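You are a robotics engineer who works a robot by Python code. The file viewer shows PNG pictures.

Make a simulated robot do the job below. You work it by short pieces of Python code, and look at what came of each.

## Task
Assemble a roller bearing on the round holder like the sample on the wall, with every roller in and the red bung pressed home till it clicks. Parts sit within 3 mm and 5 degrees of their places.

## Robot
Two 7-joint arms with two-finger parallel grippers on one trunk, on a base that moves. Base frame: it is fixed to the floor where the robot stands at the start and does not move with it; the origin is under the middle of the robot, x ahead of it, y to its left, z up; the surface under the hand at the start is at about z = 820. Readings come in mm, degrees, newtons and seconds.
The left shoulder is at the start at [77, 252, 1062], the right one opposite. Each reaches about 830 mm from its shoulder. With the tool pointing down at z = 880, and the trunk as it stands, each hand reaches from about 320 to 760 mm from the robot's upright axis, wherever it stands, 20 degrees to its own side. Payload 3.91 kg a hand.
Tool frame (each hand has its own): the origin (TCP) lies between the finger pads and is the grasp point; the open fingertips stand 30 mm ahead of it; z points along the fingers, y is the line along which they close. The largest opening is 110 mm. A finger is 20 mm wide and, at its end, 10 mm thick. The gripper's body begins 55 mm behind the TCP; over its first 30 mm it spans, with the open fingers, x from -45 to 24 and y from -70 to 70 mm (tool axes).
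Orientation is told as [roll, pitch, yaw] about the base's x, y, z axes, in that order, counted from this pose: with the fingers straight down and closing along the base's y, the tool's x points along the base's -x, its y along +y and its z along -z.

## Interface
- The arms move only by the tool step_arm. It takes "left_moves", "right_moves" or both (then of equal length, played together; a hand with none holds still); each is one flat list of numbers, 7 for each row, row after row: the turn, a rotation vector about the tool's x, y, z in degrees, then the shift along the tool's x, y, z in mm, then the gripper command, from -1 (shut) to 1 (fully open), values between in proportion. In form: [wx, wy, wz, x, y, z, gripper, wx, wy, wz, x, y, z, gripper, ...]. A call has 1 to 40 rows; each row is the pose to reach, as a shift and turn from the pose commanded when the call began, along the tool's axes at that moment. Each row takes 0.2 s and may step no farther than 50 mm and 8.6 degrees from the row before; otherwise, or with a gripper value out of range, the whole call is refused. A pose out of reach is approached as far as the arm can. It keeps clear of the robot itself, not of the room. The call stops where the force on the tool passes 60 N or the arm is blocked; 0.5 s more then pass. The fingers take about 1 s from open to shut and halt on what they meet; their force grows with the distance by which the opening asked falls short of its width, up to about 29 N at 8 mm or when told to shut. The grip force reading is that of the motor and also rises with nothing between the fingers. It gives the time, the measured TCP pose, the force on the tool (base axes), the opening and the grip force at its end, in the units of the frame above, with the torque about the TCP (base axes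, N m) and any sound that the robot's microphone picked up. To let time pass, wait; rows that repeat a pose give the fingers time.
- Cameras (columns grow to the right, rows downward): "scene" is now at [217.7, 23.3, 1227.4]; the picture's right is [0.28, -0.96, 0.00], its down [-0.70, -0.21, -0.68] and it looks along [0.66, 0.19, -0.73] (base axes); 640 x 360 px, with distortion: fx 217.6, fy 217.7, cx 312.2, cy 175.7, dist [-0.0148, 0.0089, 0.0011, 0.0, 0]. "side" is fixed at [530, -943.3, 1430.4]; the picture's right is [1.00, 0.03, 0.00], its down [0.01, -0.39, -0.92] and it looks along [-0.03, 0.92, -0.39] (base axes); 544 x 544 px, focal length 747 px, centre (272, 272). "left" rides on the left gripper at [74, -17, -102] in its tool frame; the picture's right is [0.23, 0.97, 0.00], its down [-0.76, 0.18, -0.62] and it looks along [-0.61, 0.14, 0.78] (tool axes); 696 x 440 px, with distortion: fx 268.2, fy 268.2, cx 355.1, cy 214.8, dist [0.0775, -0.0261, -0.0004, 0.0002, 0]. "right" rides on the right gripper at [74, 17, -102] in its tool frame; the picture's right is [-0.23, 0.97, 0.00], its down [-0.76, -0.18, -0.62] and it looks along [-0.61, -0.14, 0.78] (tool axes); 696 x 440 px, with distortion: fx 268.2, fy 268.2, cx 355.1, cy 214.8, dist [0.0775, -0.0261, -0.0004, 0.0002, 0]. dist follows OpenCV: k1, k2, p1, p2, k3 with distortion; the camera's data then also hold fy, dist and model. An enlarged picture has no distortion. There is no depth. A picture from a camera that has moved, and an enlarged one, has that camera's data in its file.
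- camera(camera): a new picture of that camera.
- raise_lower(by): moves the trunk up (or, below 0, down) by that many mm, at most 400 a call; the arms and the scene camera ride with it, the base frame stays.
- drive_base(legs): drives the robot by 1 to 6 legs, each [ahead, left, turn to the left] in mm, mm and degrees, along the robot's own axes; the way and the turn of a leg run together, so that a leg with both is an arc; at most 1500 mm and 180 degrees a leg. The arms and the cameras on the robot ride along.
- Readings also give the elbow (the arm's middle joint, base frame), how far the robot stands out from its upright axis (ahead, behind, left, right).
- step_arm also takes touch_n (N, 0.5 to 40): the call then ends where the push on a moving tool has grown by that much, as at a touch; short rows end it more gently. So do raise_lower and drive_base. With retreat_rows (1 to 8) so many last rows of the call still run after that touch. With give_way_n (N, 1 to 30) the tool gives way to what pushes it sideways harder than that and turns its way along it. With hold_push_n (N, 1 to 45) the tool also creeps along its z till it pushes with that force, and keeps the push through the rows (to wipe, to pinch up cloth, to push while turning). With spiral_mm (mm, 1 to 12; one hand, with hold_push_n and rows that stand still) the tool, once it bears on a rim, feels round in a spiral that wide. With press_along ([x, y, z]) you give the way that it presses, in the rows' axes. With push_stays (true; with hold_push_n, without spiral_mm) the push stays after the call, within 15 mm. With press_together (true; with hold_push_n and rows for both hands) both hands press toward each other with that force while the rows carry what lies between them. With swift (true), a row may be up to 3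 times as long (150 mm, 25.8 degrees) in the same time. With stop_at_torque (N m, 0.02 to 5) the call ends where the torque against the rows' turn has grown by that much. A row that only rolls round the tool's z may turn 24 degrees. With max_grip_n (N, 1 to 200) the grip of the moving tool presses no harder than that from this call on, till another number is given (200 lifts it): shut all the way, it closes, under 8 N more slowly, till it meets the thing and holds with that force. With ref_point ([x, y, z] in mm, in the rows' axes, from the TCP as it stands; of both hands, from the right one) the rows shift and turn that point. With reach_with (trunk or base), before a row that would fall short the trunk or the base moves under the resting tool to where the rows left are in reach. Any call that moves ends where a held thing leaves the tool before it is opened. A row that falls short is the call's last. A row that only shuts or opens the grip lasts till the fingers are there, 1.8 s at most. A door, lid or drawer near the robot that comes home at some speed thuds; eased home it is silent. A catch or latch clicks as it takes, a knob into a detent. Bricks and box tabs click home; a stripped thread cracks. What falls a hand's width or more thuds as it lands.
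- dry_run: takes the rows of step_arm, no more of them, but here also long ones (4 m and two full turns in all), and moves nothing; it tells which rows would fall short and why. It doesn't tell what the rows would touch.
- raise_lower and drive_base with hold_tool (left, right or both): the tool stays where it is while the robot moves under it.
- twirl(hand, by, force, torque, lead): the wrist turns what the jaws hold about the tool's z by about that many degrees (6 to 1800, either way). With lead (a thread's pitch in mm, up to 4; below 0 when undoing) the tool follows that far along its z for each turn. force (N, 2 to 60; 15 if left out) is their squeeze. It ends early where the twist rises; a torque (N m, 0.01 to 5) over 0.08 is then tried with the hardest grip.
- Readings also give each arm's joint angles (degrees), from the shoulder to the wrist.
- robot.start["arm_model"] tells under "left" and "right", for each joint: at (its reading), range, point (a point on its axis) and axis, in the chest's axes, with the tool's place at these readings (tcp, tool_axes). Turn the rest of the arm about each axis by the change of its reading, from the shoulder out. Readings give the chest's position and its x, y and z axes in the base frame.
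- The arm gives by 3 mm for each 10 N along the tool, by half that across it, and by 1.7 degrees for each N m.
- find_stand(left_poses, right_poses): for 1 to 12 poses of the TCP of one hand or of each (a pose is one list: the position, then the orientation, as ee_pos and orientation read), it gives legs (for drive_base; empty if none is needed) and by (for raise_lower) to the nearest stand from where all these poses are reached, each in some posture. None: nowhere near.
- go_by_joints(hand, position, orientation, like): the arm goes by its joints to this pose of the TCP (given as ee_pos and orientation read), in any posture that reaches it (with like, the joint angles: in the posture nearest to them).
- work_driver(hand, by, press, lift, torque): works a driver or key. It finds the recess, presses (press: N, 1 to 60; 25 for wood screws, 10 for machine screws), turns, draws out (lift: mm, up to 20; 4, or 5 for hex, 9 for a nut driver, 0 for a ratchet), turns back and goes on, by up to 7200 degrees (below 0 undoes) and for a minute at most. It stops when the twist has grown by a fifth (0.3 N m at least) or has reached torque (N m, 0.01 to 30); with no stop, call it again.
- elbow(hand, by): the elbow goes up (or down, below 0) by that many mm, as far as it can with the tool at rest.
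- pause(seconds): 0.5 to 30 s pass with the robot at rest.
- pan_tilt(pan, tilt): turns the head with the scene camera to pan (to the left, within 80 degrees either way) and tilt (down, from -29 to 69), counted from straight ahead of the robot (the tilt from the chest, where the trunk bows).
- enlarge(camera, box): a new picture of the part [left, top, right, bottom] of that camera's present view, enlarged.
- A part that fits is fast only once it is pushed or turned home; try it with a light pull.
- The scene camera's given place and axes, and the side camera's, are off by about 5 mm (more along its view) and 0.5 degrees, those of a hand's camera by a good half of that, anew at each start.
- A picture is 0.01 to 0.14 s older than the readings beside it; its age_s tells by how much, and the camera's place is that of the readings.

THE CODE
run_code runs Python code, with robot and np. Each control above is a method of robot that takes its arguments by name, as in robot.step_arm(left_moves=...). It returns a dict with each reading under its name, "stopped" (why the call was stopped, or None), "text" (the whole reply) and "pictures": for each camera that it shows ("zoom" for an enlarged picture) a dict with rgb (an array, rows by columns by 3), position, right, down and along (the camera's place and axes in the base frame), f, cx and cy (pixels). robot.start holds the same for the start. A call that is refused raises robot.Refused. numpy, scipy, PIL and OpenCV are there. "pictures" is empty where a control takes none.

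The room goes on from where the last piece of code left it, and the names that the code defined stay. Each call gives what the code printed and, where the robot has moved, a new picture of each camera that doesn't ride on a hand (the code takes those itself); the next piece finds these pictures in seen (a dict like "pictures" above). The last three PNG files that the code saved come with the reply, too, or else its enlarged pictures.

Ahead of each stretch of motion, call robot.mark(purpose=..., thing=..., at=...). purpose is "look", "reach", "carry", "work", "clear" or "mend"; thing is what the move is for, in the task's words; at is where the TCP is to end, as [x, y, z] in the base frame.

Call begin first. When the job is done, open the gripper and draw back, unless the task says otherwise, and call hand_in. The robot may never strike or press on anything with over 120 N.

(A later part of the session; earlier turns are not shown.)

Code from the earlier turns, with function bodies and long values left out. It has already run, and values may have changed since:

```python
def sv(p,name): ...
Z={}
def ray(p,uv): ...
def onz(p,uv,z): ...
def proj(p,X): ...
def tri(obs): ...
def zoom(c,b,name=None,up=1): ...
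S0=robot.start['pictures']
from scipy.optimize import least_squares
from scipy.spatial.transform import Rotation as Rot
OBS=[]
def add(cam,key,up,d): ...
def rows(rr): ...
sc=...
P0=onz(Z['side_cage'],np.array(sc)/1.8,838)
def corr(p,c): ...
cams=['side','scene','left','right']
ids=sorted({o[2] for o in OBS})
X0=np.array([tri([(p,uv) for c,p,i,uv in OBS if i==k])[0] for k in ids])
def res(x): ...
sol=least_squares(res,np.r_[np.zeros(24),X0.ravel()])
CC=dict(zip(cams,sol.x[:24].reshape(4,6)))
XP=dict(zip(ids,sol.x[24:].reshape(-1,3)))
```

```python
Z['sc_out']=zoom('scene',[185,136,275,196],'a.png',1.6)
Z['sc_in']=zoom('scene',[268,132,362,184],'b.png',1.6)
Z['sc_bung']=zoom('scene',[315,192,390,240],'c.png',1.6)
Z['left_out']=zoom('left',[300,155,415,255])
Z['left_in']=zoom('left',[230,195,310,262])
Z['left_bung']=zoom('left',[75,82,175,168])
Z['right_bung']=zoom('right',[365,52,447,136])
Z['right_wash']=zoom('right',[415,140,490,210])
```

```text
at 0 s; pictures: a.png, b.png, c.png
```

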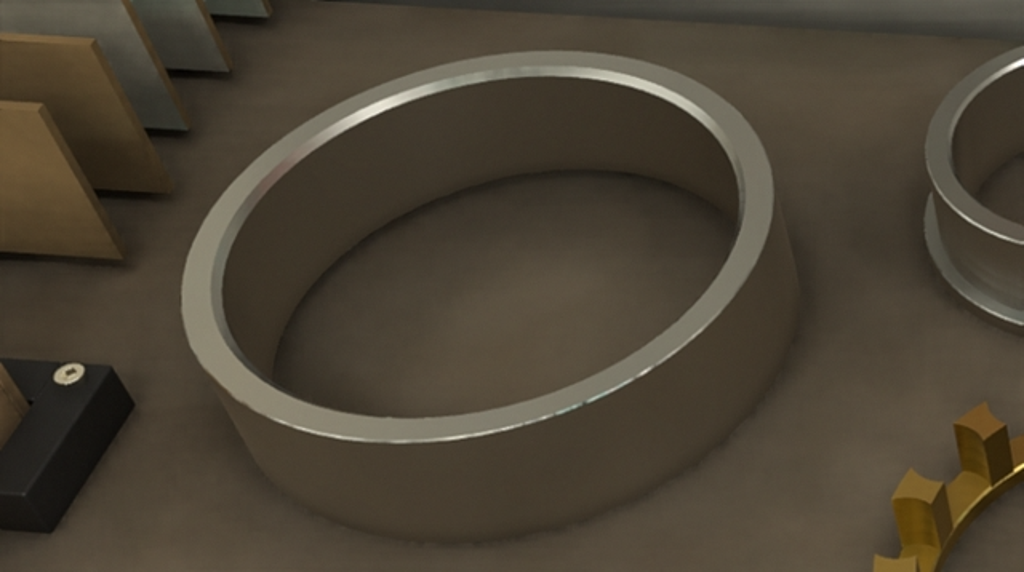

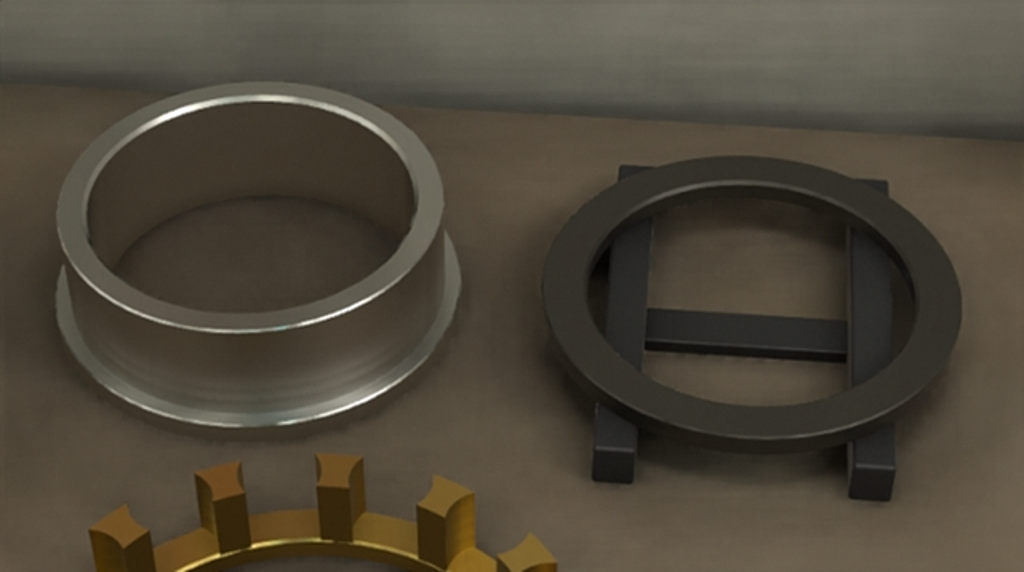

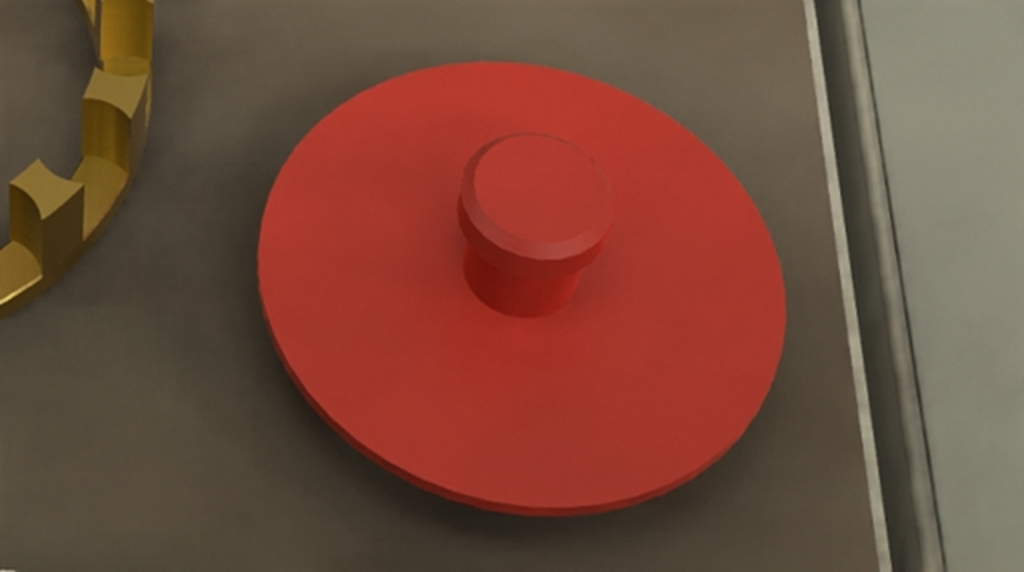

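```python
def camof(key): return {'side':'side','sc':'scene','left':'left','right':'right'}[key.split('_')[0]]
def PZ(key): return corr(Z[key],CC[camof(key)])
def fitc(obs,x0,fix={}):
    free=[i for i in range(4) if i not in fix]
    def full(v):
        x=np.array(x0,float); x[free]=v
        for i,a in fix.items(): x[i]=a
        return x
    def r(v):
        x=full(v);o=[]
        for key,up,l in obs:
            Q=np.atleast_2d(onz(PZ(key),np.array(l)/up,x[2])); o+=list(np.hypot(*(Q[:,:2]-x[:2]).T)-x[3])
        return o
    s=least_squares(r,np.array(x0,float)[free]); return full(s.x),round(float(np.abs(s.fun).max()),2)
out=fitc([('side_out',1.8,[(80,365),(898,378),(490,205),(490,540),(200,250),(750,500)][:4]),('sc_out',1.6,[(182,300),(774,190),(550,50),(400,442),(640,375)])],[550,330,860,75]);print('outer top',out)
cx,cy,cz,_=out[0]
print(' bore chamfer top',fitc([('side_out',1.8,[(119,368),(859,376),(490,520)]),('sc_out',1.6,[(420,418),(211,295)])],out[0],{0:cx,1:cy,2:cz}))
print(' bore',fitc([('side_out',1.8,[(130,378),(846,385),(490,234)]),('sc_out',1.6,[(550,76),(221,300),(739,200)])],out[0],{0:cx,1:cy}))
print(' bottom',fitc([('side_out',1.8,[(490,738)]),('sc_out',1.6,[(440,542)])],out[0],{0:cx,1:cy,3:out[0][3]}))
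inn=fitc([('side_in',1.8,[(62,225),(646,248),(345,102),(360,367)]),('sc_in',1.6,[(57,215),(444,200),(265,81),(235,333)])],[620,180,855,47]);print('inner top',inn)
cx,cy,cz,_=inn[0]
print(' bore',fitc([('side_in',1.8,[(106,230),(601,248),(350,127)]),('sc_in',1.6,[(87,215),(413,205),(260,101)])],inn[0],{0:cx,1:cy}))
fl=fitc([('side_in',1.8,[(35,375),(663,400),(350,529)]),('sc_in',1.6,[(56,300),(461,285),(250,425)])],inn[0],{0:cx,1:cy});print(' flange',fl)
print(' bottom',fitc([('side_in',1.8,[(300,555)]),('sc_in',1.6,[(250,438)])],inn[0],{0:cx,1:cy,3:fl[0][3]}))
wa=fitc([('side_in',1.8,[(191,690),(881,708),(530,527),(550,874)]),('sc_in',1.6,[(543,285),(961,305),(740,156),(765,438)])],[630,50,835,52]);print('washer',wa)
cx,cy,cz,_=wa[0]
print(' bore',fitc([('side_in',1.8,[(264,690),(808,708),(530,560)]),('sc_in',1.6,[(586,285),(917,305),(765,405)])],wa[0],{0:cx,1:cy,2:cz}))
print(' bottom',fitc([('side_in',1.8,[(560,908)]),('sc_in',1.6,[(765,453)])],wa[0],{0:cx,1:cy,3:wa[0][3]}))
bu=fitc([('side_cage',1.8,[(54,735),(688,722),(375,899),(480,570)]),('sc_bung',1.6,[(258,260),(786,310),(490,61),(555,507)])],[490,20,835,47]);print('bung',bu)
cx,cy,cz,_=bu[0]
print(' disc under',fitc([('side_cage',1.8,[(375,916)])],bu[0],{0:cx,1:cy,3:bu[0][3]}))
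print(' knob top',fitc([('side_cage',1.8,[(293,575),(446,572),(370,535),(370,614)]),('sc_bung',1.6,[(474,185),(602,192),(535,135),(541,241)])],[cx,cy,860,10]))
kh=fitc([('side_cage',1.8,[(280,590),(459,588),(370,633)])],[cx,cy,860,13],{0:cx,1:cy});print(' knob head',kh)
print(' knob head under',fitc([('side_cage',1.8,[(370,668)])],kh[0],{0:cx,1:cy,3:kh[0][3]}))
print(' neck',fitc([('side_cage',1.8,[(302,722),(438,720),(370,758)])],[cx,cy,840,10],{0:cx,1:cy}))
print(' plug',fitc([('side_cage',1.8,[(108,850),(637,840),(375,964)])],[cx,cy,825,40],{0:cx,1:cy}))
bo=fitc([('side_hold',1.8,[(287,392),(668,370),(500,300),(455,463)]),('sc_hold',1.8,[(419,305),(698,220),(610,143),(510,389)]),('left_hold',1.5,[(368,268),(683,275),(525,95),(527,451)])],[340,283,845,38]);print('boss',bo)
cx,cy,cz,_=bo[0]
print(' boss wide',fitc([('side_hold',1.8,[(277,418),(682,395)]),('left_hold',1.5,[(359,265),(692,270),(527,457)])],bo[0],{0:cx,1:cy}))
print(' boss foot',fitc([('side_hold',1.8,[(279,455),(683,432),(465,535)]),('sc_hold',1.8,[(721,245),(535,419)])],bo[0],{0:cx,1:cy}))
print(' rim in',fitc([('side_hold',1.8,[(84,465),(872,415),(500,272),(450,607)]),('left_hold',1.5,[(206,200),(845,220),(540,586)])],[cx,cy,832,78],{0:cx,1:cy}))
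print(' rim out',fitc([('side_hold',1.8,[(70,465),(886,415),(450,617)]),('left_hold',1.5,[(193,200),(858,220),(540,600)])],[cx,cy,832,78],{0:cx,1:cy}))
print(' plate',fitc([('side_hold',1.8,[(30,490),(926,430),(450,658)]),('left_hold',1.5,[(164,200),(888,220),(540,622)])],[cx,cy,832,88],{0:cx,1:cy}))
cg=np.mean([XP[f'p{i}'] for i in range(14)],0);print('cage',cg,np.mean([np.linalg.norm(XP[f'p{i}']-cg) for i in range(14)]))
print([round((np.degrees(np.arctan2(*(XP[f'p{i}']-cg)[[1,0]]))-i*360/14)%360-360,1) for i in range(14)])
for uv in [(453,399),(499,399),(437,432),(507,432),(456,412),(494,412),(599,391),(643,382),(614,421),(677,408)]:
    q=onz(PZ('side_cage'),np.array(uv)/1.8,cg[2]);print(q,np.linalg.norm(q-cg))
print('cage ring top',fitc([('side_cage',1.8,[(472,533),(335,519),(615,524)])],[*cg,61],{0:cg[0],1:cg[1],3:61.5}))
print('cage ring bot',fitc([('side_cage',1.8,[(500,563)])],[*cg,61],{0:cg[0],1:cg[1],3:61.5}))
r=XP['r14'];print('roller',fitc([('side_tray',1.8,[(421,648),(553,642),(487,680)])],[*r,9],{0:r[0],1:r[1]}),fitc([('side_tray',1.8,[(492,793)])],[*r,9],{0:r[0],1:r[1],3:9}))
```

```text
outer top (array([542.68, 344.4 , 860.46,  74.81]), 0.23)
 bore chamfer top (array([542.68, 344.4 , 860.46,  67.43]), 0.63)
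 bore (array([542.68, 344.4 , 858.47,  65.52]), 0.56)
 bottom (array([542.68, 344.4 , 821.92,  74.81]), 0.29)
inner top (array([629.18, 206.37, 854.72,  47.07]), 0.3)
 bore (array([629.18, 206.37, 853.86,  39.73]), 0.39)
 flange (array([629.18, 206.37, 828.02,  50.82]), 0.22)
 bottom (array([629.18, 206.37, 822.92,  50.82]), 0.87)
washer (array([648.49,  85.01, 839.79,  50.73]), 0.38)
 bore (array([648.49,  85.01, 839.79,  40.04]), 0.28)
 bottom (array([648.49,  85.01, 834.37,  50.73]), 0.68)
bung (array([486.89,  15.28, 838.85,  45.95]), 0.22)
 disc under (array([486.89,  15.28, 836.14,  45.95]), 0.0)
 knob top (array([486.92,  15.54, 863.68,  10.9 ]), 0.18)
 knob head (array([486.89,  15.28, 861.83,  12.88]), 0.08)
 knob head under (array([486.89,  15.28, 856.05,  12.88]), 0.0)
 neck (array([486.89,  15.28, 839.19,   9.86]), 0.21)
 plug (array([486.89,  15.28, 823.77,  39.24]), 0.1)
boss (array([339.84, 282.69, 845.72,  37.02]), 0.58)
 boss wide (array([339.84, 282.69, 841.93,  39.52]), 0.42)
 boss foot (array([339.84, 282.69, 831.68,  39.49]), 0.24)
 rim in (array([339.84, 282.69, 834.46,  75.95]), 1.39)
 rim out (array([339.84, 282.69, 834.94,  79.5 ]), 0.49)
 plate (array([339.84, 282.69, 830.52,  87.38]), 0.58)
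cage [501.52 149.27 845.76] 56.69715407681491
[np.float64(-92.1), np.float64(-91.4), np.float64(-91.9), np.float64(-92.4), np.float64(-91.8), np.float64(-91.6), np.float64(-92.2), np.float64(-91.9), np.float64(-91.4), np.float64(-91.7), np.float64(-92.4), np.float64(-91.6), np.float64(-91.4), np.float64(-92.2)]
[496.28  98.05 845.76] 51.4903105803976
[503.38  98.19 845.76] 51.11270747260214
[494.13  87.81 845.76] 61.90281398451298
[504.85  88.03 845.76] 61.33309661254652
[496.86  94.02 845.76] 55.442160959188016
[502.71  94.14 845.76] 55.14016288071636
[518.79 101.   845.76] 51.267220535997716
[525.57 103.95 845.76] 51.303618288087925
[521.21  91.74 845.76] 60.80614670350645
[530.87  95.95 845.76] 60.86173574589841
cage ring top (array([501.52, 149.27, 827.85,  61.5 ]), 0.48)
cage ring bot (array([501.52, 149.27, 822.74,  61.5 ]), 0.0)
roller (array([370.94, -12.62, 850.64,   8.98]), 0.06) (array([370.94, -12.62, 832.62,   9.  ]), 0.0)
at 0 s; pictures: none, as the robot has not moved
```

```python
Z['side_s']=Z['c2']; Z['sc_s']=Z['a']; Z['right_s']=Z['s3']
print('knob',tri([(PZ('side_s'),(144,280)),(PZ('sc_s'),(306,229)),(PZ('right_s'),(640/1.6,213/1.6))]))
print('board corner',tri([(corr(Z['c'],CC['side']),(536,145)),(PZ('sc_s'),(502,338))]))
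for key,up,uv in [('sc_in',1.6,(0,84)),('sc_in',1.6,(1020,140)),('sc_out',1.6,(400,3))]:
    print(onz(PZ(key),np.array(uv)/up,822.5))
poses=[[629,206,865,0,0,11],[340,283,885,0,0,11],[306,129,873,0,0,11],[334,-19,873,0,0,11],[648,85,860,0,0,11],[487,15,875,0,0,11],[530,413,865,0,0,11]]
print(robot.find_stand(left_poses=poses)['text'])
sv(robot.camera(camera='side')['pictures']['side'],'a.png')
zoom('side',[0,0,300,300],'b.png',1.6)
zoom('scene',[0,0,220,170],'c.png',1.6)
```

```text
knob (array([ 641.58,  229.51, 1036.56]), [0.47, 1.31, 1.65])
board corner (array([730.01, 140.11, 943.04]), [0.78, 0.78])
[691.62 306.91 822.5 ]
[747.18  30.42 822.5 ]
[662.9  462.28 822.5 ]
legs: []
by: 0.0
at 0 s; pictures: scene, side, a.png, b.png, c.png
```

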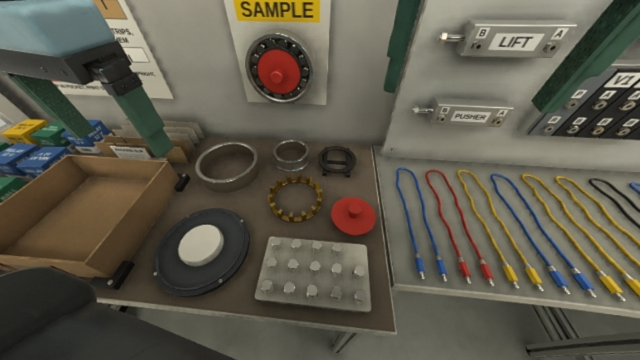

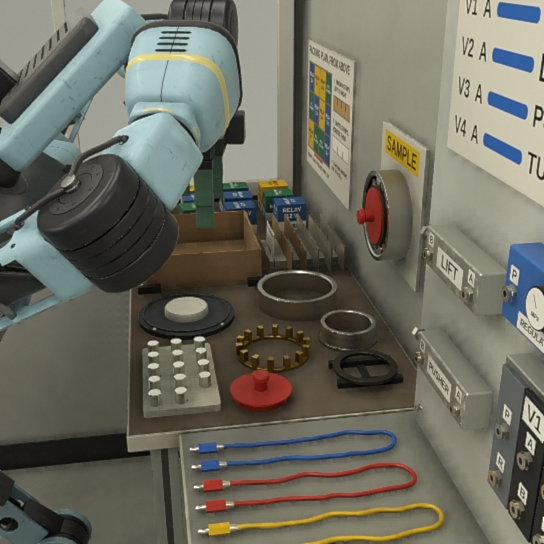

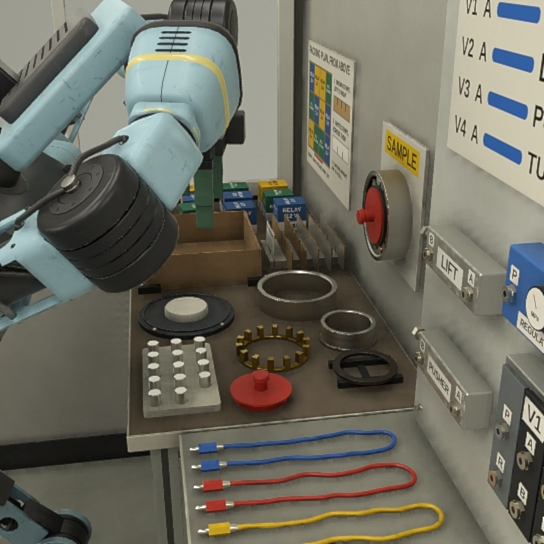

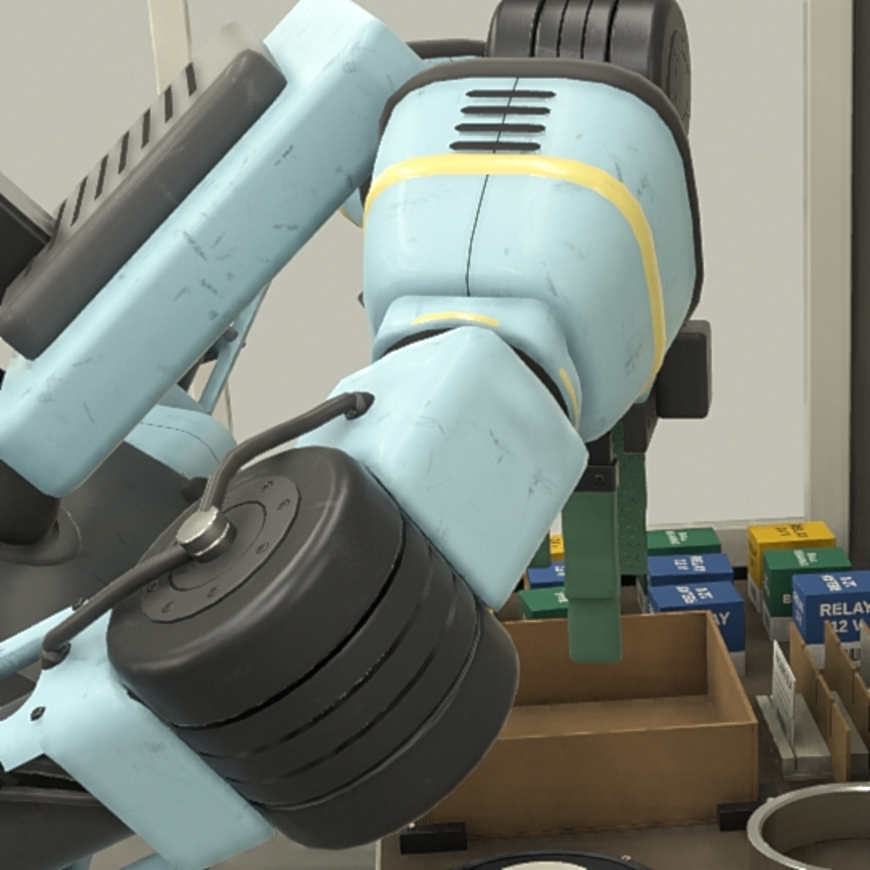

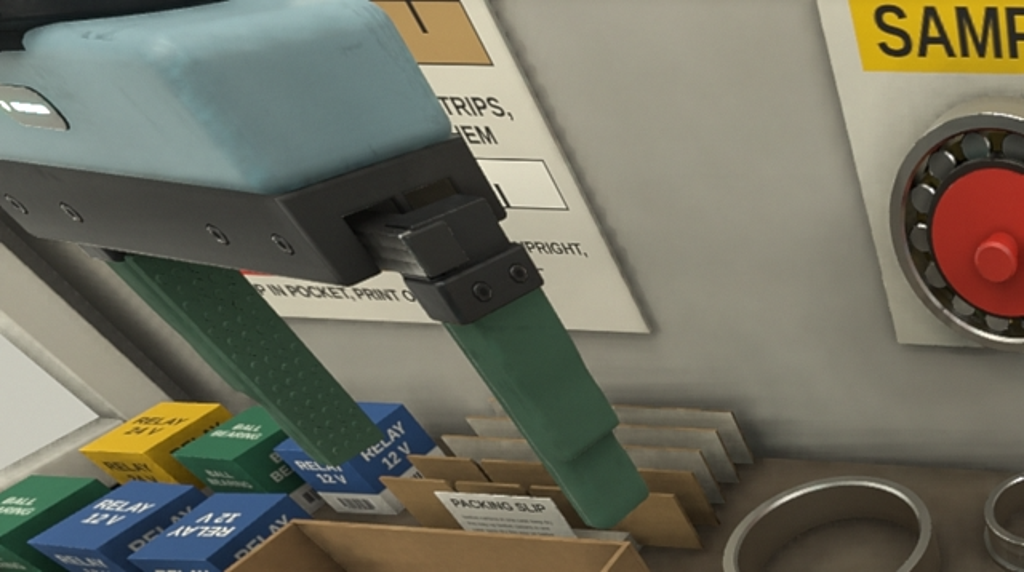

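```python
from scipy.spatial.transform import Slerp
R0=np.diag([-1.,1,-1])
def RM(o): return Rot.from_euler('xyz',o,degrees=True).as_matrix()@R0
ST={'r':robot.start}
def pose(h='left',r=None):
    r=r or ST['r']; return np.array(r[h+'_ee_pos'],float),RM(r[h+'_orientation'])
def g_of(w): return float(np.clip(w/55.-1,-1,1))
def torows(h,seq,base=None):
    p0,Ra=base or pose(h); out=[]
    for p,R,w in seq:
        out+=list(np.degrees(Rot.from_matrix(Ra.T@R).as_rotvec()))+list(Ra.T@(np.array(p)-p0))+[g_of(w)]
    return [float(x) for x in out]
def dry(h,wps):
    seq=[(np.array(w[:3],float),RM(w[3:6]),110) for w in wps]
    print(robot.dry_run(**{h+'_moves':torows(h,seq)})['text'])
U=np.array([np.cos(np.radians(11)),np.sin(np.radians(11)),0]);V=np.array([-U[1],U[0],0]);EZ=np.array([0,0,1.])
dry('left',[[570,195,925,0,-22,11],[622,205,864,0,-22,11],[560,200,930,0,-22,11],[333,281,920,0,-22,11],[333,281,872,0,-22,11]])
dry('left',[[306,129,920,0,0,11],[306,129,873,0,0,11],[334,-19,920,0,0,11],[334,-19,873,0,0,11],[284,283,920,0,0,11],[284,283,894,0,0,11]])
dry('right',[[270,-350,1050,0,0,0]])
zoom('scene',[370,0,590,160],'a.png',1.6)
zoom('side',[390,200,544,450],'b.png',1.6)
```

```text
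left hand would fall short: row 4, 5 (row 4: joint 4 at its end (1 is at the shoulder); short by 70.0 mm and 0.0 degrees; the last pose is in reach with the trunk moved by 150.0 mm; with reach_with the robot looks for a place from which the rows are in reach)
left hand would fall short: row 3, 4, 5, 6 (row 3: joint 2 at its end (1 is at the shoulder); short by 136.0 mm and 0.0 degrees; the last pose is in reach with the trunk moved by 150.0 mm; with reach_with the robot looks for a place from which the rows are in reach)
right hand would fall short: row 1 (row 1: the arm would meet the robot's body; short by 321.0 mm and 0.0 degrees; another posture of the arm reaches the last pose; with reach_with the robot looks for a place from which the rows are in reach)
at 0 s; pictures: scene, side, a.png, b.png
```

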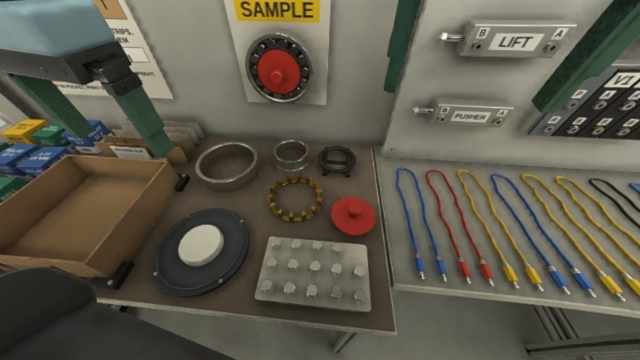

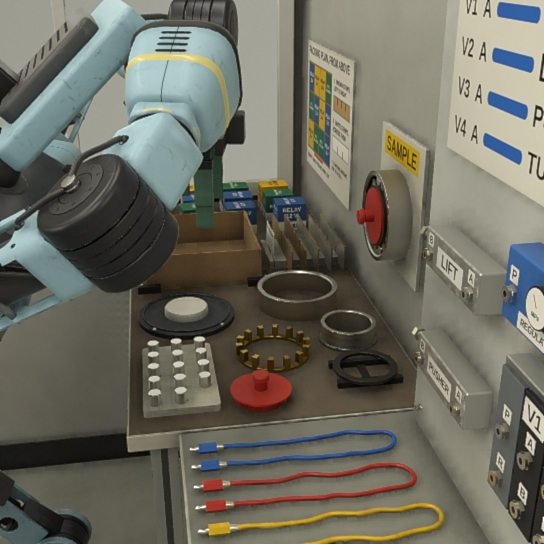

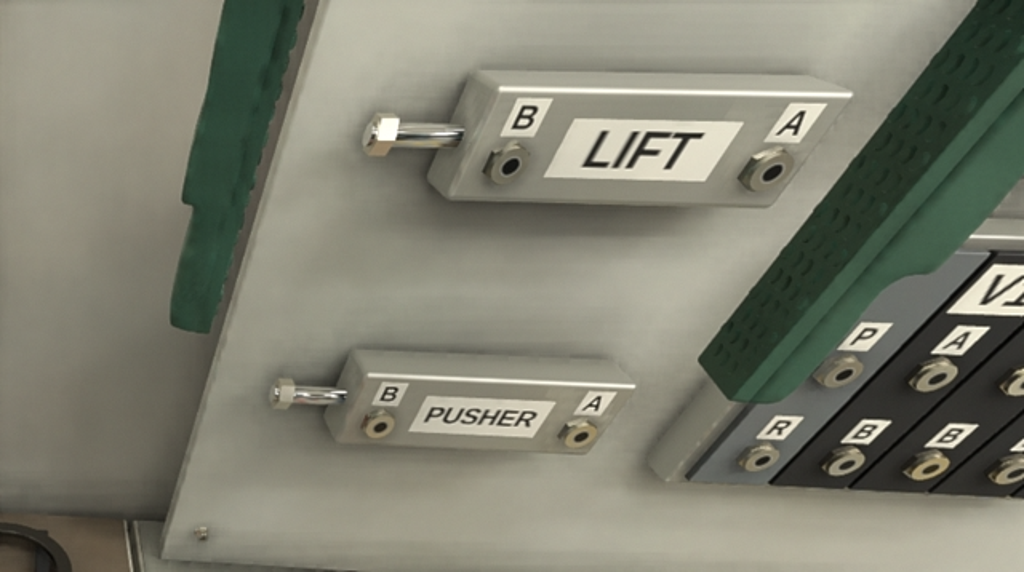

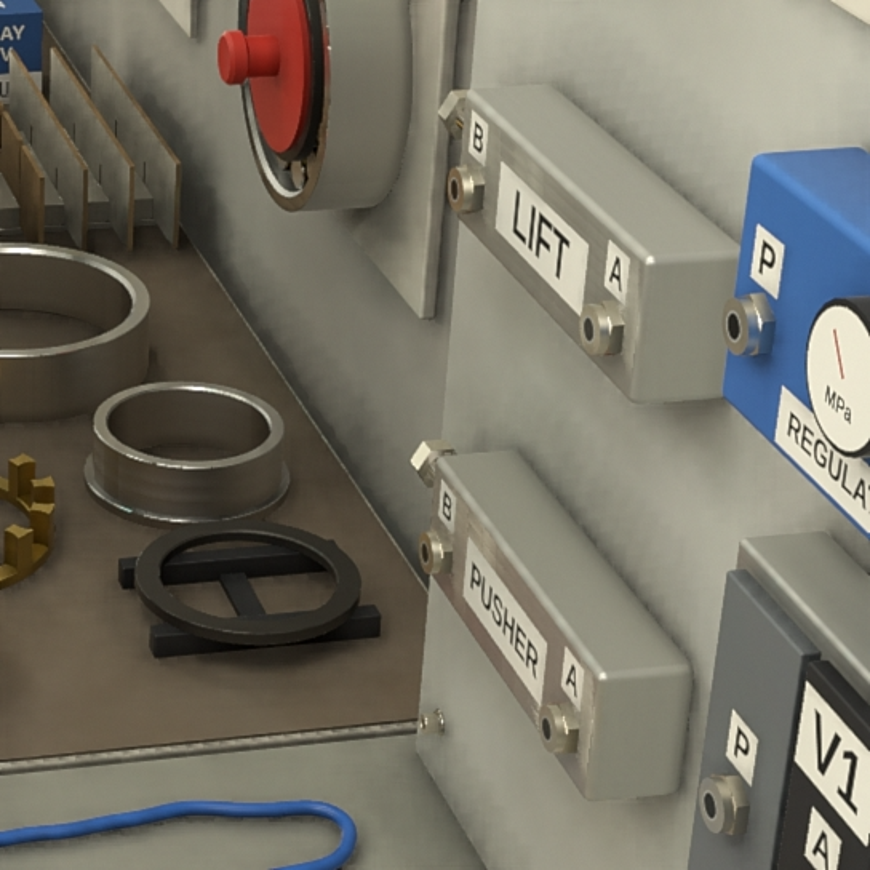

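```python
A=[[570,195,925,0,-22,11],[622,205,864,0,-22,11],[560,200,930,0,-22,11],[333,281,920,0,-22,11],[333,281,872,0,-22,11]]
B=[[340,283,930,0,0,11],[306,129,920,0,0,11],[306,129,873,0,0,11],[334,-19,920,0,0,11],[334,-19,873,0,0,11],[284,283,920,0,0,11],[284,283,894,0,0,11]]
C=[[340,283,930,0,0,11],[648,85,920,0,0,11],[648,85,863,0,0,11],[487,15,920,0,0,11],[487,15,875,0,0,11],[540,400,870,0,0,11]]
for dx,dy in [(-60,0),(-80,-60),(-100,-80),(-100,-130),(-130,-100),(-80,-130)]:
    print('==',dx,dy)
    for L in (A,B,C): dry('left',[[w[0]-dx,w[1]-dy]+w[2:] for w in L])
for t in [[430,-200,1166,0,0,0],[430,-300,1100,0,0,0],[380,-330,1080,0,0,0],[350,-300,1096,0,0,0]]:
    dry('right',[t])
```

```text
== -60 0
left hand would fall short: row 2, 4, 5 (row 2: joint 2 at its end (1 is at the shoulder); short by 44.0 mm and 0.0 degrees; the last pose is in reach with the trunk moved by 50.0 mm; with reach_with the robot looks for a place from which the rows are in reach)
left hand would fall short: row 4, 5, 6 (row 4: joint 2 at its end (1 is at the shoulder); short by 129.0 mm and 0.0 degrees; another posture of the arm reaches the last pose; with reach_with the robot looks for a place from which the rows are in reach)
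left hand would fall short: row 2, 3, 4, 5, 6 (row 2: joint 2 at its end (1 is at the shoulder); short by 166.0 mm and 0.0 degrees; another posture of the arm reaches the last pose; with reach_with the robot looks for a place from which the rows are in reach)
== -80 -60
every row is in reach
left hand would fall short: row 4, 5, 6 (row 4: joint 2 at its end (1 is at the shoulder); short by 67.0 mm and 0.0 degrees; another posture of the arm reaches the last pose; with reach_with the robot looks for a place from which the rows are in reach)
left hand would fall short: row 2, 3, 4, 5, 6 (row 2: joint 2 at its end (1 is at the shoulder); short by 139.0 mm and 0.0 degrees; another posture of the arm reaches the last pose; with reach_with the robot looks for a place from which the rows are in reach)
== -100 -80
left hand would fall short: row 2 (row 2: joint 2 at its end (1 is at the shoulder); short by 9.0 mm and 0.0 degrees; another posture of the arm reaches the last pose; with reach_with the robot looks for a place from which the rows are in reach)
left hand would fall short: row 4, 5 (row 4: joint 2 at its end (1 is at the shoulder); short by 49.0 mm and 0.0 degrees; another posture of the arm reaches the last pose; with reach_with the robot looks for a place from which the rows are in reach)
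left hand would fall short: row 2, 3, 4, 5, 6 (row 2: joint 2 at its end (1 is at the shoulder); short by 143.0 mm and 0.0 degrees; another posture of the arm reaches the last pose; with reach_with the robot looks for a place from which the rows are in reach)
== -100 -130
every row is in reach
every row is in reach
left hand would fall short: row 2, 3, 4, 5, 6 (row 2: joint 2 at its end (1 is at the shoulder); short by 121.0 mm and 0.0 degrees; another posture of the arm reaches the last pose; with reach_with the robot looks for a place from which the rows are in reach)
== -130 -100
left hand would fall short: row 2 (row 2: joint 2 at its end (1 is at the shoulder); short by 44.0 mm and 0.0 degrees; another posture of the arm reaches the last pose; with reach_with the robot looks for a place from which the rows are in reach)
left hand would fall short: row 4, 5 (row 4: joint 2 at its end (1 is at the shoulder); short by 36.0 mm and 0.0 degrees; another posture of the arm reaches the last pose; with reach_with the robot looks for a place from which the rows are in reach)
left hand would fall short: row 2, 3, 4, 5, 6 (row 2: joint 2 at its end (1 is at the shoulder); short by 160.0 mm and 0.0 degrees; another posture of the arm reaches the last pose; with reach_with the robot looks for a place from which the rows are in reach)
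== -80 -130
every row is in reach
every row is in reach
left hand would fall short: row 2, 3, 4, 5 (row 2: joint 2 at its end (1 is at the shoulder); short by 102.0 mm and 0.0 degrees; another posture of the arm reaches the last pose; with reach_with the robot looks for a place from which the rows are in reach)
every row is in reach
every row is in reach
every row is in reach
every row is in reach
at 0 s; pictures: scene, side
```

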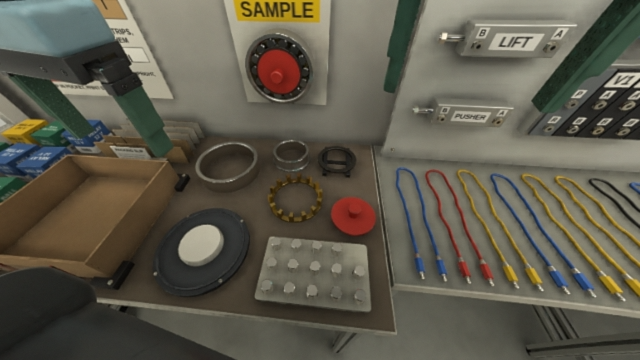

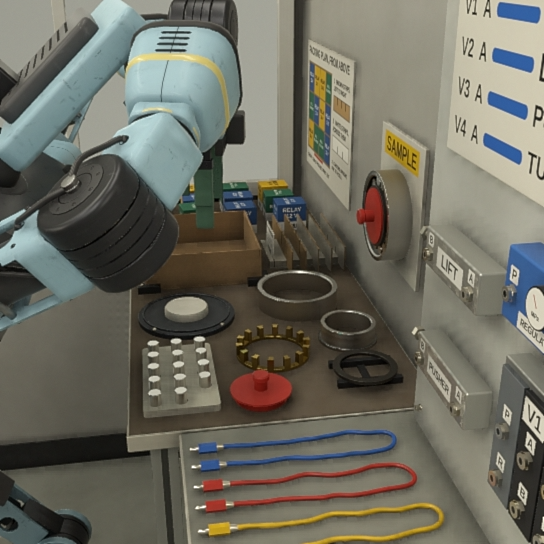

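```python
AM=robot.start['arm_model']
def chest(r=None):
    r=r or ST['r']; return np.array(r['chest position'],float),np.array(r['chest axes'],float).T
def fk(h,q,ch=None):
    m=AM[h];R=np.eye(3);t=np.zeros(3);pts=[]
    for i in range(7):
        a=np.array(m['axis'][i]);a=a/np.linalg.norm(a);p=np.array(m['point'][i])
        pts.append(R@p+t)
        Ri=Rot.from_rotvec(a*np.radians(q[i]-m['at'][i])).as_matrix()
        t=t+R@(p-Ri@p);R=R@Ri
    cp,cR=ch or chest()
    return cp+cR@(R@np.array(m['tcp'])+t),cR@R@np.array(m['tool_axes']).T,[cp+cR@p for p in pts]
print(fk('left',AM['left']['at']))
def ik(h,p,R,q0,ch=None,wm=0.02):
    lo,hi=np.array(AM[h]['range']).T;mid=(lo+hi)/2;hw=(hi-lo)/2
    def r(q):
        P,Q,_=fk(h,q,ch)
        return np.r_[P-p,np.degrees(Rot.from_matrix(R.T@Q).as_rotvec())*3,((q-mid)/hw)**3*1.0]
    s=least_squares(r,np.clip(q0,lo+1,hi-1),bounds=(lo,hi),max_nfev=60)
    return s.x,np.abs(s.fun[:6]).max(),np.min(np.minimum(s.x-lo,hi-s.x))
KP={'inner':[622,205,864,0,-22,11],'hold_t':[333,281,890,0,-22,11],'r00':[306,129,900,0,0,11],'r04':[334,-19,900,0,0,11],'near':[284,283,920,0,0,11],'wash':[648,85,880,0,0,11],'out':[540,400,870,0,0,11]}
cp,cR=chest()
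for d in [(0,0,0),(-80,-40,0),(-80,-40,80),(-40,0,150)]:
    print('==',d)
    for k,w in KP.items():
        q,e,m=ik('left',np.array(w[:3]),RM(w[3:]),[100,50,-60,100,-60,70,-60],(cp+d,cR))
        print(k,q.round(),round(e,1),round(m),fk('left',q,(cp+d,cR))[2][3].round())
```

```text
(array([ 352.09,  299.5 , 1097.67]), array([[-1.,  0., -0.],
       [ 0.,  1., -0.],
       [ 0., -0., -1.]]), [array([  76.61,  183.1 , 1061.82]), array([  76.61,  253.1 , 1061.82]), array([  86.27,  335.4 , 1117.57]), array([ 134.19,  516.4 , 1259.39]), array([ 214.99,  457.1 , 1282.28]), array([ 352.1 ,  299.6 , 1287.59]), array([ 352.05,  299.5 , 1232.63])])
== (0, 0, 0)
inner [ 123.   37.  -95.   94. -110.   78. -109.] 0.0 37 [ 359.  431. 1063.]
hold_t [  79.   60.  -37.  144. -103.  114. -100.] 34.5 0 [224. 534. 955.]
r00 [131.  38. -92. 143. -83.  87. -64.] 0.0 1 [ 355.  433. 1105.]
r04 [133.  10. -94. 119. -82.  83. -60.] 0.0 25 [ 404.  280. 1121.]
near [100.  71. -54. 144. -74. 106. -95.] 20.4 0 [ 204.  560. 1030.]
wash [ 126.   10.  -96.   55.  -84.   88. -124.] 0.0 27 [ 409.  280. 1080.]
out [ 122.   62.  -90.   93.  -90.   90. -138.] 0.0 25 [ 261.  532. 1061.]
== (-80, -40, 0)
inner [ 122.   32.  -94.   71. -106.   73. -126.] 0.0 42 [ 296.  362. 1059.]
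hold_t [ 112.   77.  -78.  141. -111.   87. -105.] 0.0 3 [ 102.  530. 1050.]
r00 [130.  46. -93. 131. -84.  89. -84.] 0.0 13 [ 247.  432. 1094.]
r04 [132.  18. -95. 111. -82.  85. -76.] 0.0 30 [ 318.  288. 1114.]
near [ 122.   76.  -79.  135.  -83.   97. -110.] 0.0 9 [ 104.  530. 1067.]
wash [ 123.   -6.  -91.   11.  -89.   87. -152.] 9.7 9 [ 325.  149. 1066.]
out [ 123.   50.  -92.   64.  -89.   89. -155.] 0.0 17 [ 235.  447. 1065.]
== (-80, -40, 80)
inner [ 115.   30.  -96.   68. -110.   65. -125.] 0.0 47 [ 297.  354. 1100.]
hold_t [  98.   75.  -81.  139. -126.   80. -103.] 0.0 5 [ 101.  528. 1100.]
r00 [120.  46. -98. 130. -98.  84. -84.] 0.0 14 [ 250.  430. 1126.]
r04 [ 123.   18. -100.  111.  -93.   81.  -75.] 0.0 33 [ 323.  285. 1141.]
near [ 109.   77.  -82.  136.  -96.   88. -110.] 0.0 8 [ 100.  530. 1121.]
wash [ 116.   -6.  -92.   11.  -90.   79. -152.] 11.4 9 [ 323.  149. 1105.]
out [ 114.   48.  -91.   62.  -91.   81. -155.] 0.0 17 [ 238.  442. 1107.]
== (-40, 0, 150)
inner [ 109.   29.  -99.   74. -119.   62. -113.] 0.0 45 [ 334.  387. 1137.]
hold_t [  87.   69.  -87.  141. -144.   81.  -91.] 0.0 3 [ 160.  552. 1126.]
r00 [ 111.   37. -103.  131. -111.   81.  -73.] 0.0 13 [ 312.  432. 1148.]
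r04 [ 114.   10. -104.  109. -103.   78.  -67.] 0.0 33 [ 365.  280. 1158.]
near [  98.   72.  -88.  141. -111.   83.  -98.] 0.0 3 [ 157.  560. 1158.]
wash [ 109.  -10.  -93.   11.  -92.   76. -148.] 3.1 9 [ 351.  167. 1138.]
out [ 106.   51.  -91.   75.  -96.   74. -145.] 0.0 27 [ 259.  494. 1147.]
at 0 s; pictures: none, as the robot has not moved
```

```python
A=[[570,195,925,0,-22,11],[622,205,864,0,-22,11],[560,200,930,0,-22,11],[333,281,920,0,-22,11],[333,281,872,0,-22,11]]
B=[[340,283,930,0,0,11],[306,129,920,0,0,11],[306,129,873,0,0,11],[334,-19,920,0,0,11],[334,-19,873,0,0,11],[284,283,930,0,0,11],[284,283,894,0,0,11],[310,335,930,0,0,11],[340,340,930,0,0,11],[396,283,930,0,0,11]]
C=[[340,283,930,0,0,11],[648,85,920,0,0,11],[648,85,863,0,0,11],[487,15,920,0,0,11],[487,15,875,0,0,11],[556,275,870,0,0,11]]
for dx,dy in [(-20,180),(-30,200),(-40,220),(-30,240)]:
    print('==',dx,dy)
    for L in (A,B,C): dry('right',[[w[0]-dx,w[1]-dy]+w[2:] for w in L])
KP['out']=[556,275,870,0,0,11]
for d in [(-30,210,0)]:
    for k,w in KP.items():
        q,e,m=ik('right',np.array(w[:3]),RM(w[3:]),AM['right']['at'],(cp+d,cR))
        print(k,q.round(),round(e,1),round(m),fk('right',q,(cp+d,cR))[2][3].round())
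print(onz(corr(S0['scene'],CC['scene']),[(100,300),(395,332),(600,310)],822.5))
```

```text
== -20 180
every row is in reach
right hand would fall short: row 8 (row 8: the arm would meet the robot's body; short by 10.0 mm and 0.0 degrees; another posture of the arm reaches the last pose; with reach_with the robot looks for a place from which the rows are in reach)
every row is in reach
== -30 200
every row is in reach
every row is in reach
every row is in reach
== -40 220
every row is in reach
every row is in reach
every row is in reach
== -30 240
every row is in reach
every row is in reach
every row is in reach
inner [ 123.    9.  -96.   71. -105.   72. -126.] 0.0 32 [ 380.  -64. 1064.]
hold_t [ 134.    1.  -98.  119. -104.   85.  -71.] 0.0 24 [ 373.  -14. 1127.]
r00 [132.  29. -93. 133. -83.  85. -88.] 0.0 11 [ 348. -176. 1111.]
r04 [ 127.   60.  -89.  137.  -85.   92. -113.] 0.0 7 [ 240. -313. 1078.]
near [135.   0. -91. 113. -78.  84. -79.] 0.0 23 [ 371.  -12. 1136.]
wash [ 125.   10.  -94.   45.  -85.   89. -156.] 0.0 16 [ 379.  -67. 1074.]
out [ 125.   -6.  -95.   53.  -85.   87. -132.] 0.0 17 [ 374.   26. 1073.]
[[ 210.77  394.29  822.5 ]
 [ 306.07  -80.94  822.5 ]
 [ 432.91 -393.93  822.5 ]]
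at 0 s; pictures: scene, side
```

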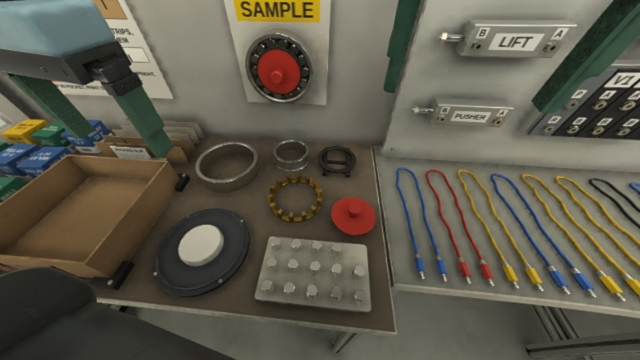

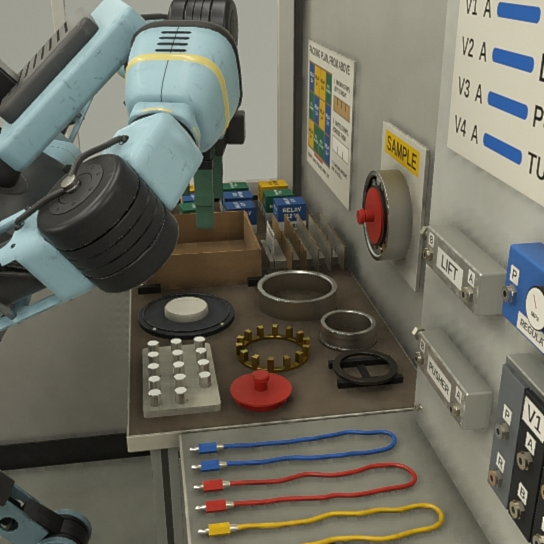

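```python
Z['right_tray']=zoom('right',[360,0,470,62])
Z['right_in']=zoom('right',[490,112,575,185])
Z['right_out']=zoom('right',[575,5,696,140])
def camR(p): return np.array([p['right'],p['down'],p['along']]).T
CL={c:np.r_[camR(S0[c]).T@CC[c][:3],camR(S0[c]).T@CC[c][3:]] for c in cams}
def corl(p,c):
    M=camR(p); return corr(p,np.r_[M@c[:3],M@c[3:]])
def PZ(key): return corl(Z[key],CL[camof(key)])
def show(r):
    ST['r']=r
    print('t',r['time_s'],'stop',r['stopped'],'pos',r['right_ee_pos'],'ori',r['right_orientation'],'F',r['right_wrist_force'],'T',r['right_ft_torque'],'w',r['right_gripper_width'],r['right_finger_force'])
    for l in r['text'].split('\n'):
        if not l.startswith(('left_','right_ee','right_ori','right_wrist','right_ft','right_grip','right_fing','right_joint','right_elbow','time_s','trunk tr','robot x','stands','chest','head')): print('  >',l)
    return r
robot.mark(purpose='reach',thing='inner ring',at=[384,165,1166])
r=show(robot.drive_base(legs=[[-44,215,0]])); print(r['text'])
sv(robot.camera(camera='right')['pictures']['right'],'a.png')
```

```text
t 2.6 stop None pos [386.4, 165.0, 1165.6] ori [0.1, 0.0, -0.1] F [-0.1, -0.2, 0.1] T [0.03, 0.01, -0.03] w 110.1 0.0
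time_s: 2.6
left_ee_pos: [309.3, 512.8, 1098.4]
left_orientation: [-0.1, 0.0, 0.0]
left_wrist_force: [-0.1, 0.9, 0.0]
left_ft_torque: [0.0, -0.01, 0.01]
left_gripper_width: 109.8
left_finger_force: 0.1
left_joint angles: [22.4, 124.5, 40.1, 122.9, 133.0, -91.4, 48.9]
left_elbow: [92.5, 728.2, 1258.4]
right_ee_pos: [386.4, 165.0, 1165.6]
right_orientation: [0.1, 0.0, -0.1]
right_wrist_force: [-0.1, -0.2, 0.1]
right_ft_torque: [0.03, 0.01, -0.03]
right_gripper_width: 110.1
right_finger_force: 0.0
right_joint angles: [147.9, 15.9, -70.4, 88.2, -63.5, 115.2, -97.2]
right_elbow: [323.5, -101.5, 1212.5]
trunk travel left (down, up): [-325.0, 190.0]
robot x, y, heading: [-43.6, 211.7, -0.1]
stands out: [478.0, 311.0, 594.0, 388.0]
chest position: [16.3, 213.7, 1071.5]
chest axes: [[0.8455, 0.0002, -0.534], [0.0, 1.0, 0.0003], [0.534, -0.0003, 0.8455]]
head pan, tilt: [16.5, 46.8]
at 3 s; pictures: scene, side, a.png
```

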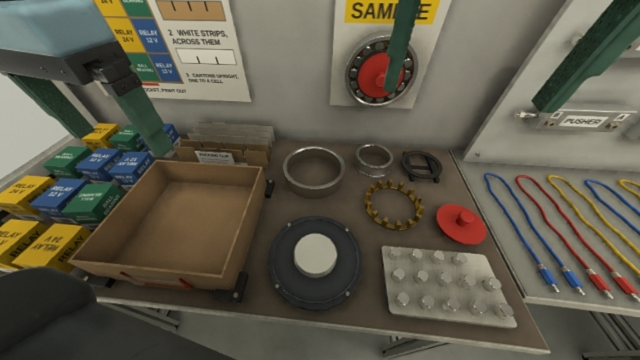

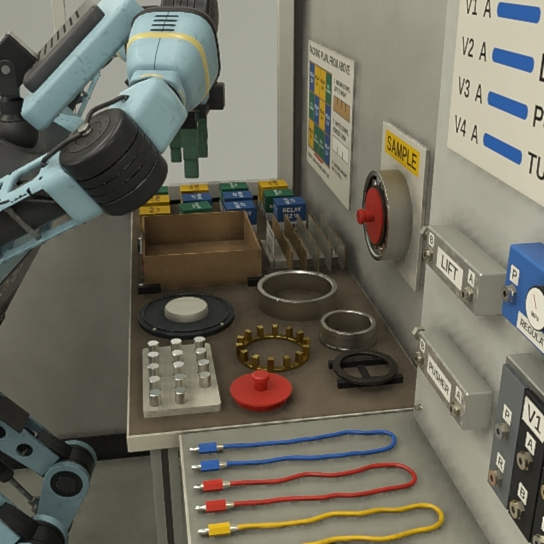

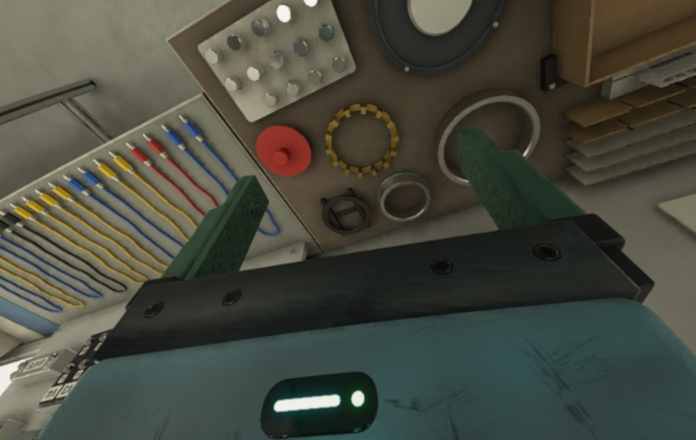

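```python
for c in ['right','left','scene']:
    p=robot.camera(camera=c)['pictures'][c]; print(c,p['position'],p['position']-S0[c]['position'],np.round(p['along'],4)*100,np.round(S0[c]['along'],4)*100)
for h in ['right','left']:
    for r,p in [(robot.start,S0[h]),(ST['r'],robot.camera(camera=h)['pictures'][h])]:
        P,R=pose(h,r);print(h,R.T@(p['position']-P))
Z['right_tray2']=zoom('right',[195,0,360,122],'a.png',1.5)
Z['right_cage2']=zoom('right',[318,95,408,182],'b.png',1.5)
Z['right_hold2']=zoom('right',[365,0,510,80],'c.png',1.5)
Z['right_in2']=zoom('right',[315,165,437,240])
Z['right_bung2']=zoom('right',[245,118,325,182])
Z['sc_tray2']=zoom('scene',[378,240,520,330])
Z['sc_hold2']=zoom('scene',[262,212,368,314])
Z['sc_cage2']=zoom('scene',[350,176,440,234])
```

```text
right [ 312.8  181.4 1268.2] [-44.  213.6  -0.9] [ 60.74 -14.08 -78.18] [ 60.69 -14.21 -78.2 ]
left [ 236.   495.2 1200.1] [-43.5 213.4  -0.1] [ 60.72  14.12 -78.19] [ 60.6   14.16 -78.28]
scene [ 174.7  237.5 1227.4] [-43.  214.2   0. ] [ 65.65  19.48 -72.88] [ 65.65  19.46 -72.88]
right [  72.13   17.45 -102.97]
right [  73.63   16.45 -102.57]
left [  72.2   -17.38 -103.67]
left [  73.3   -17.78 -101.67]
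at 3 s; pictures: a.png, b.png, c.png
```

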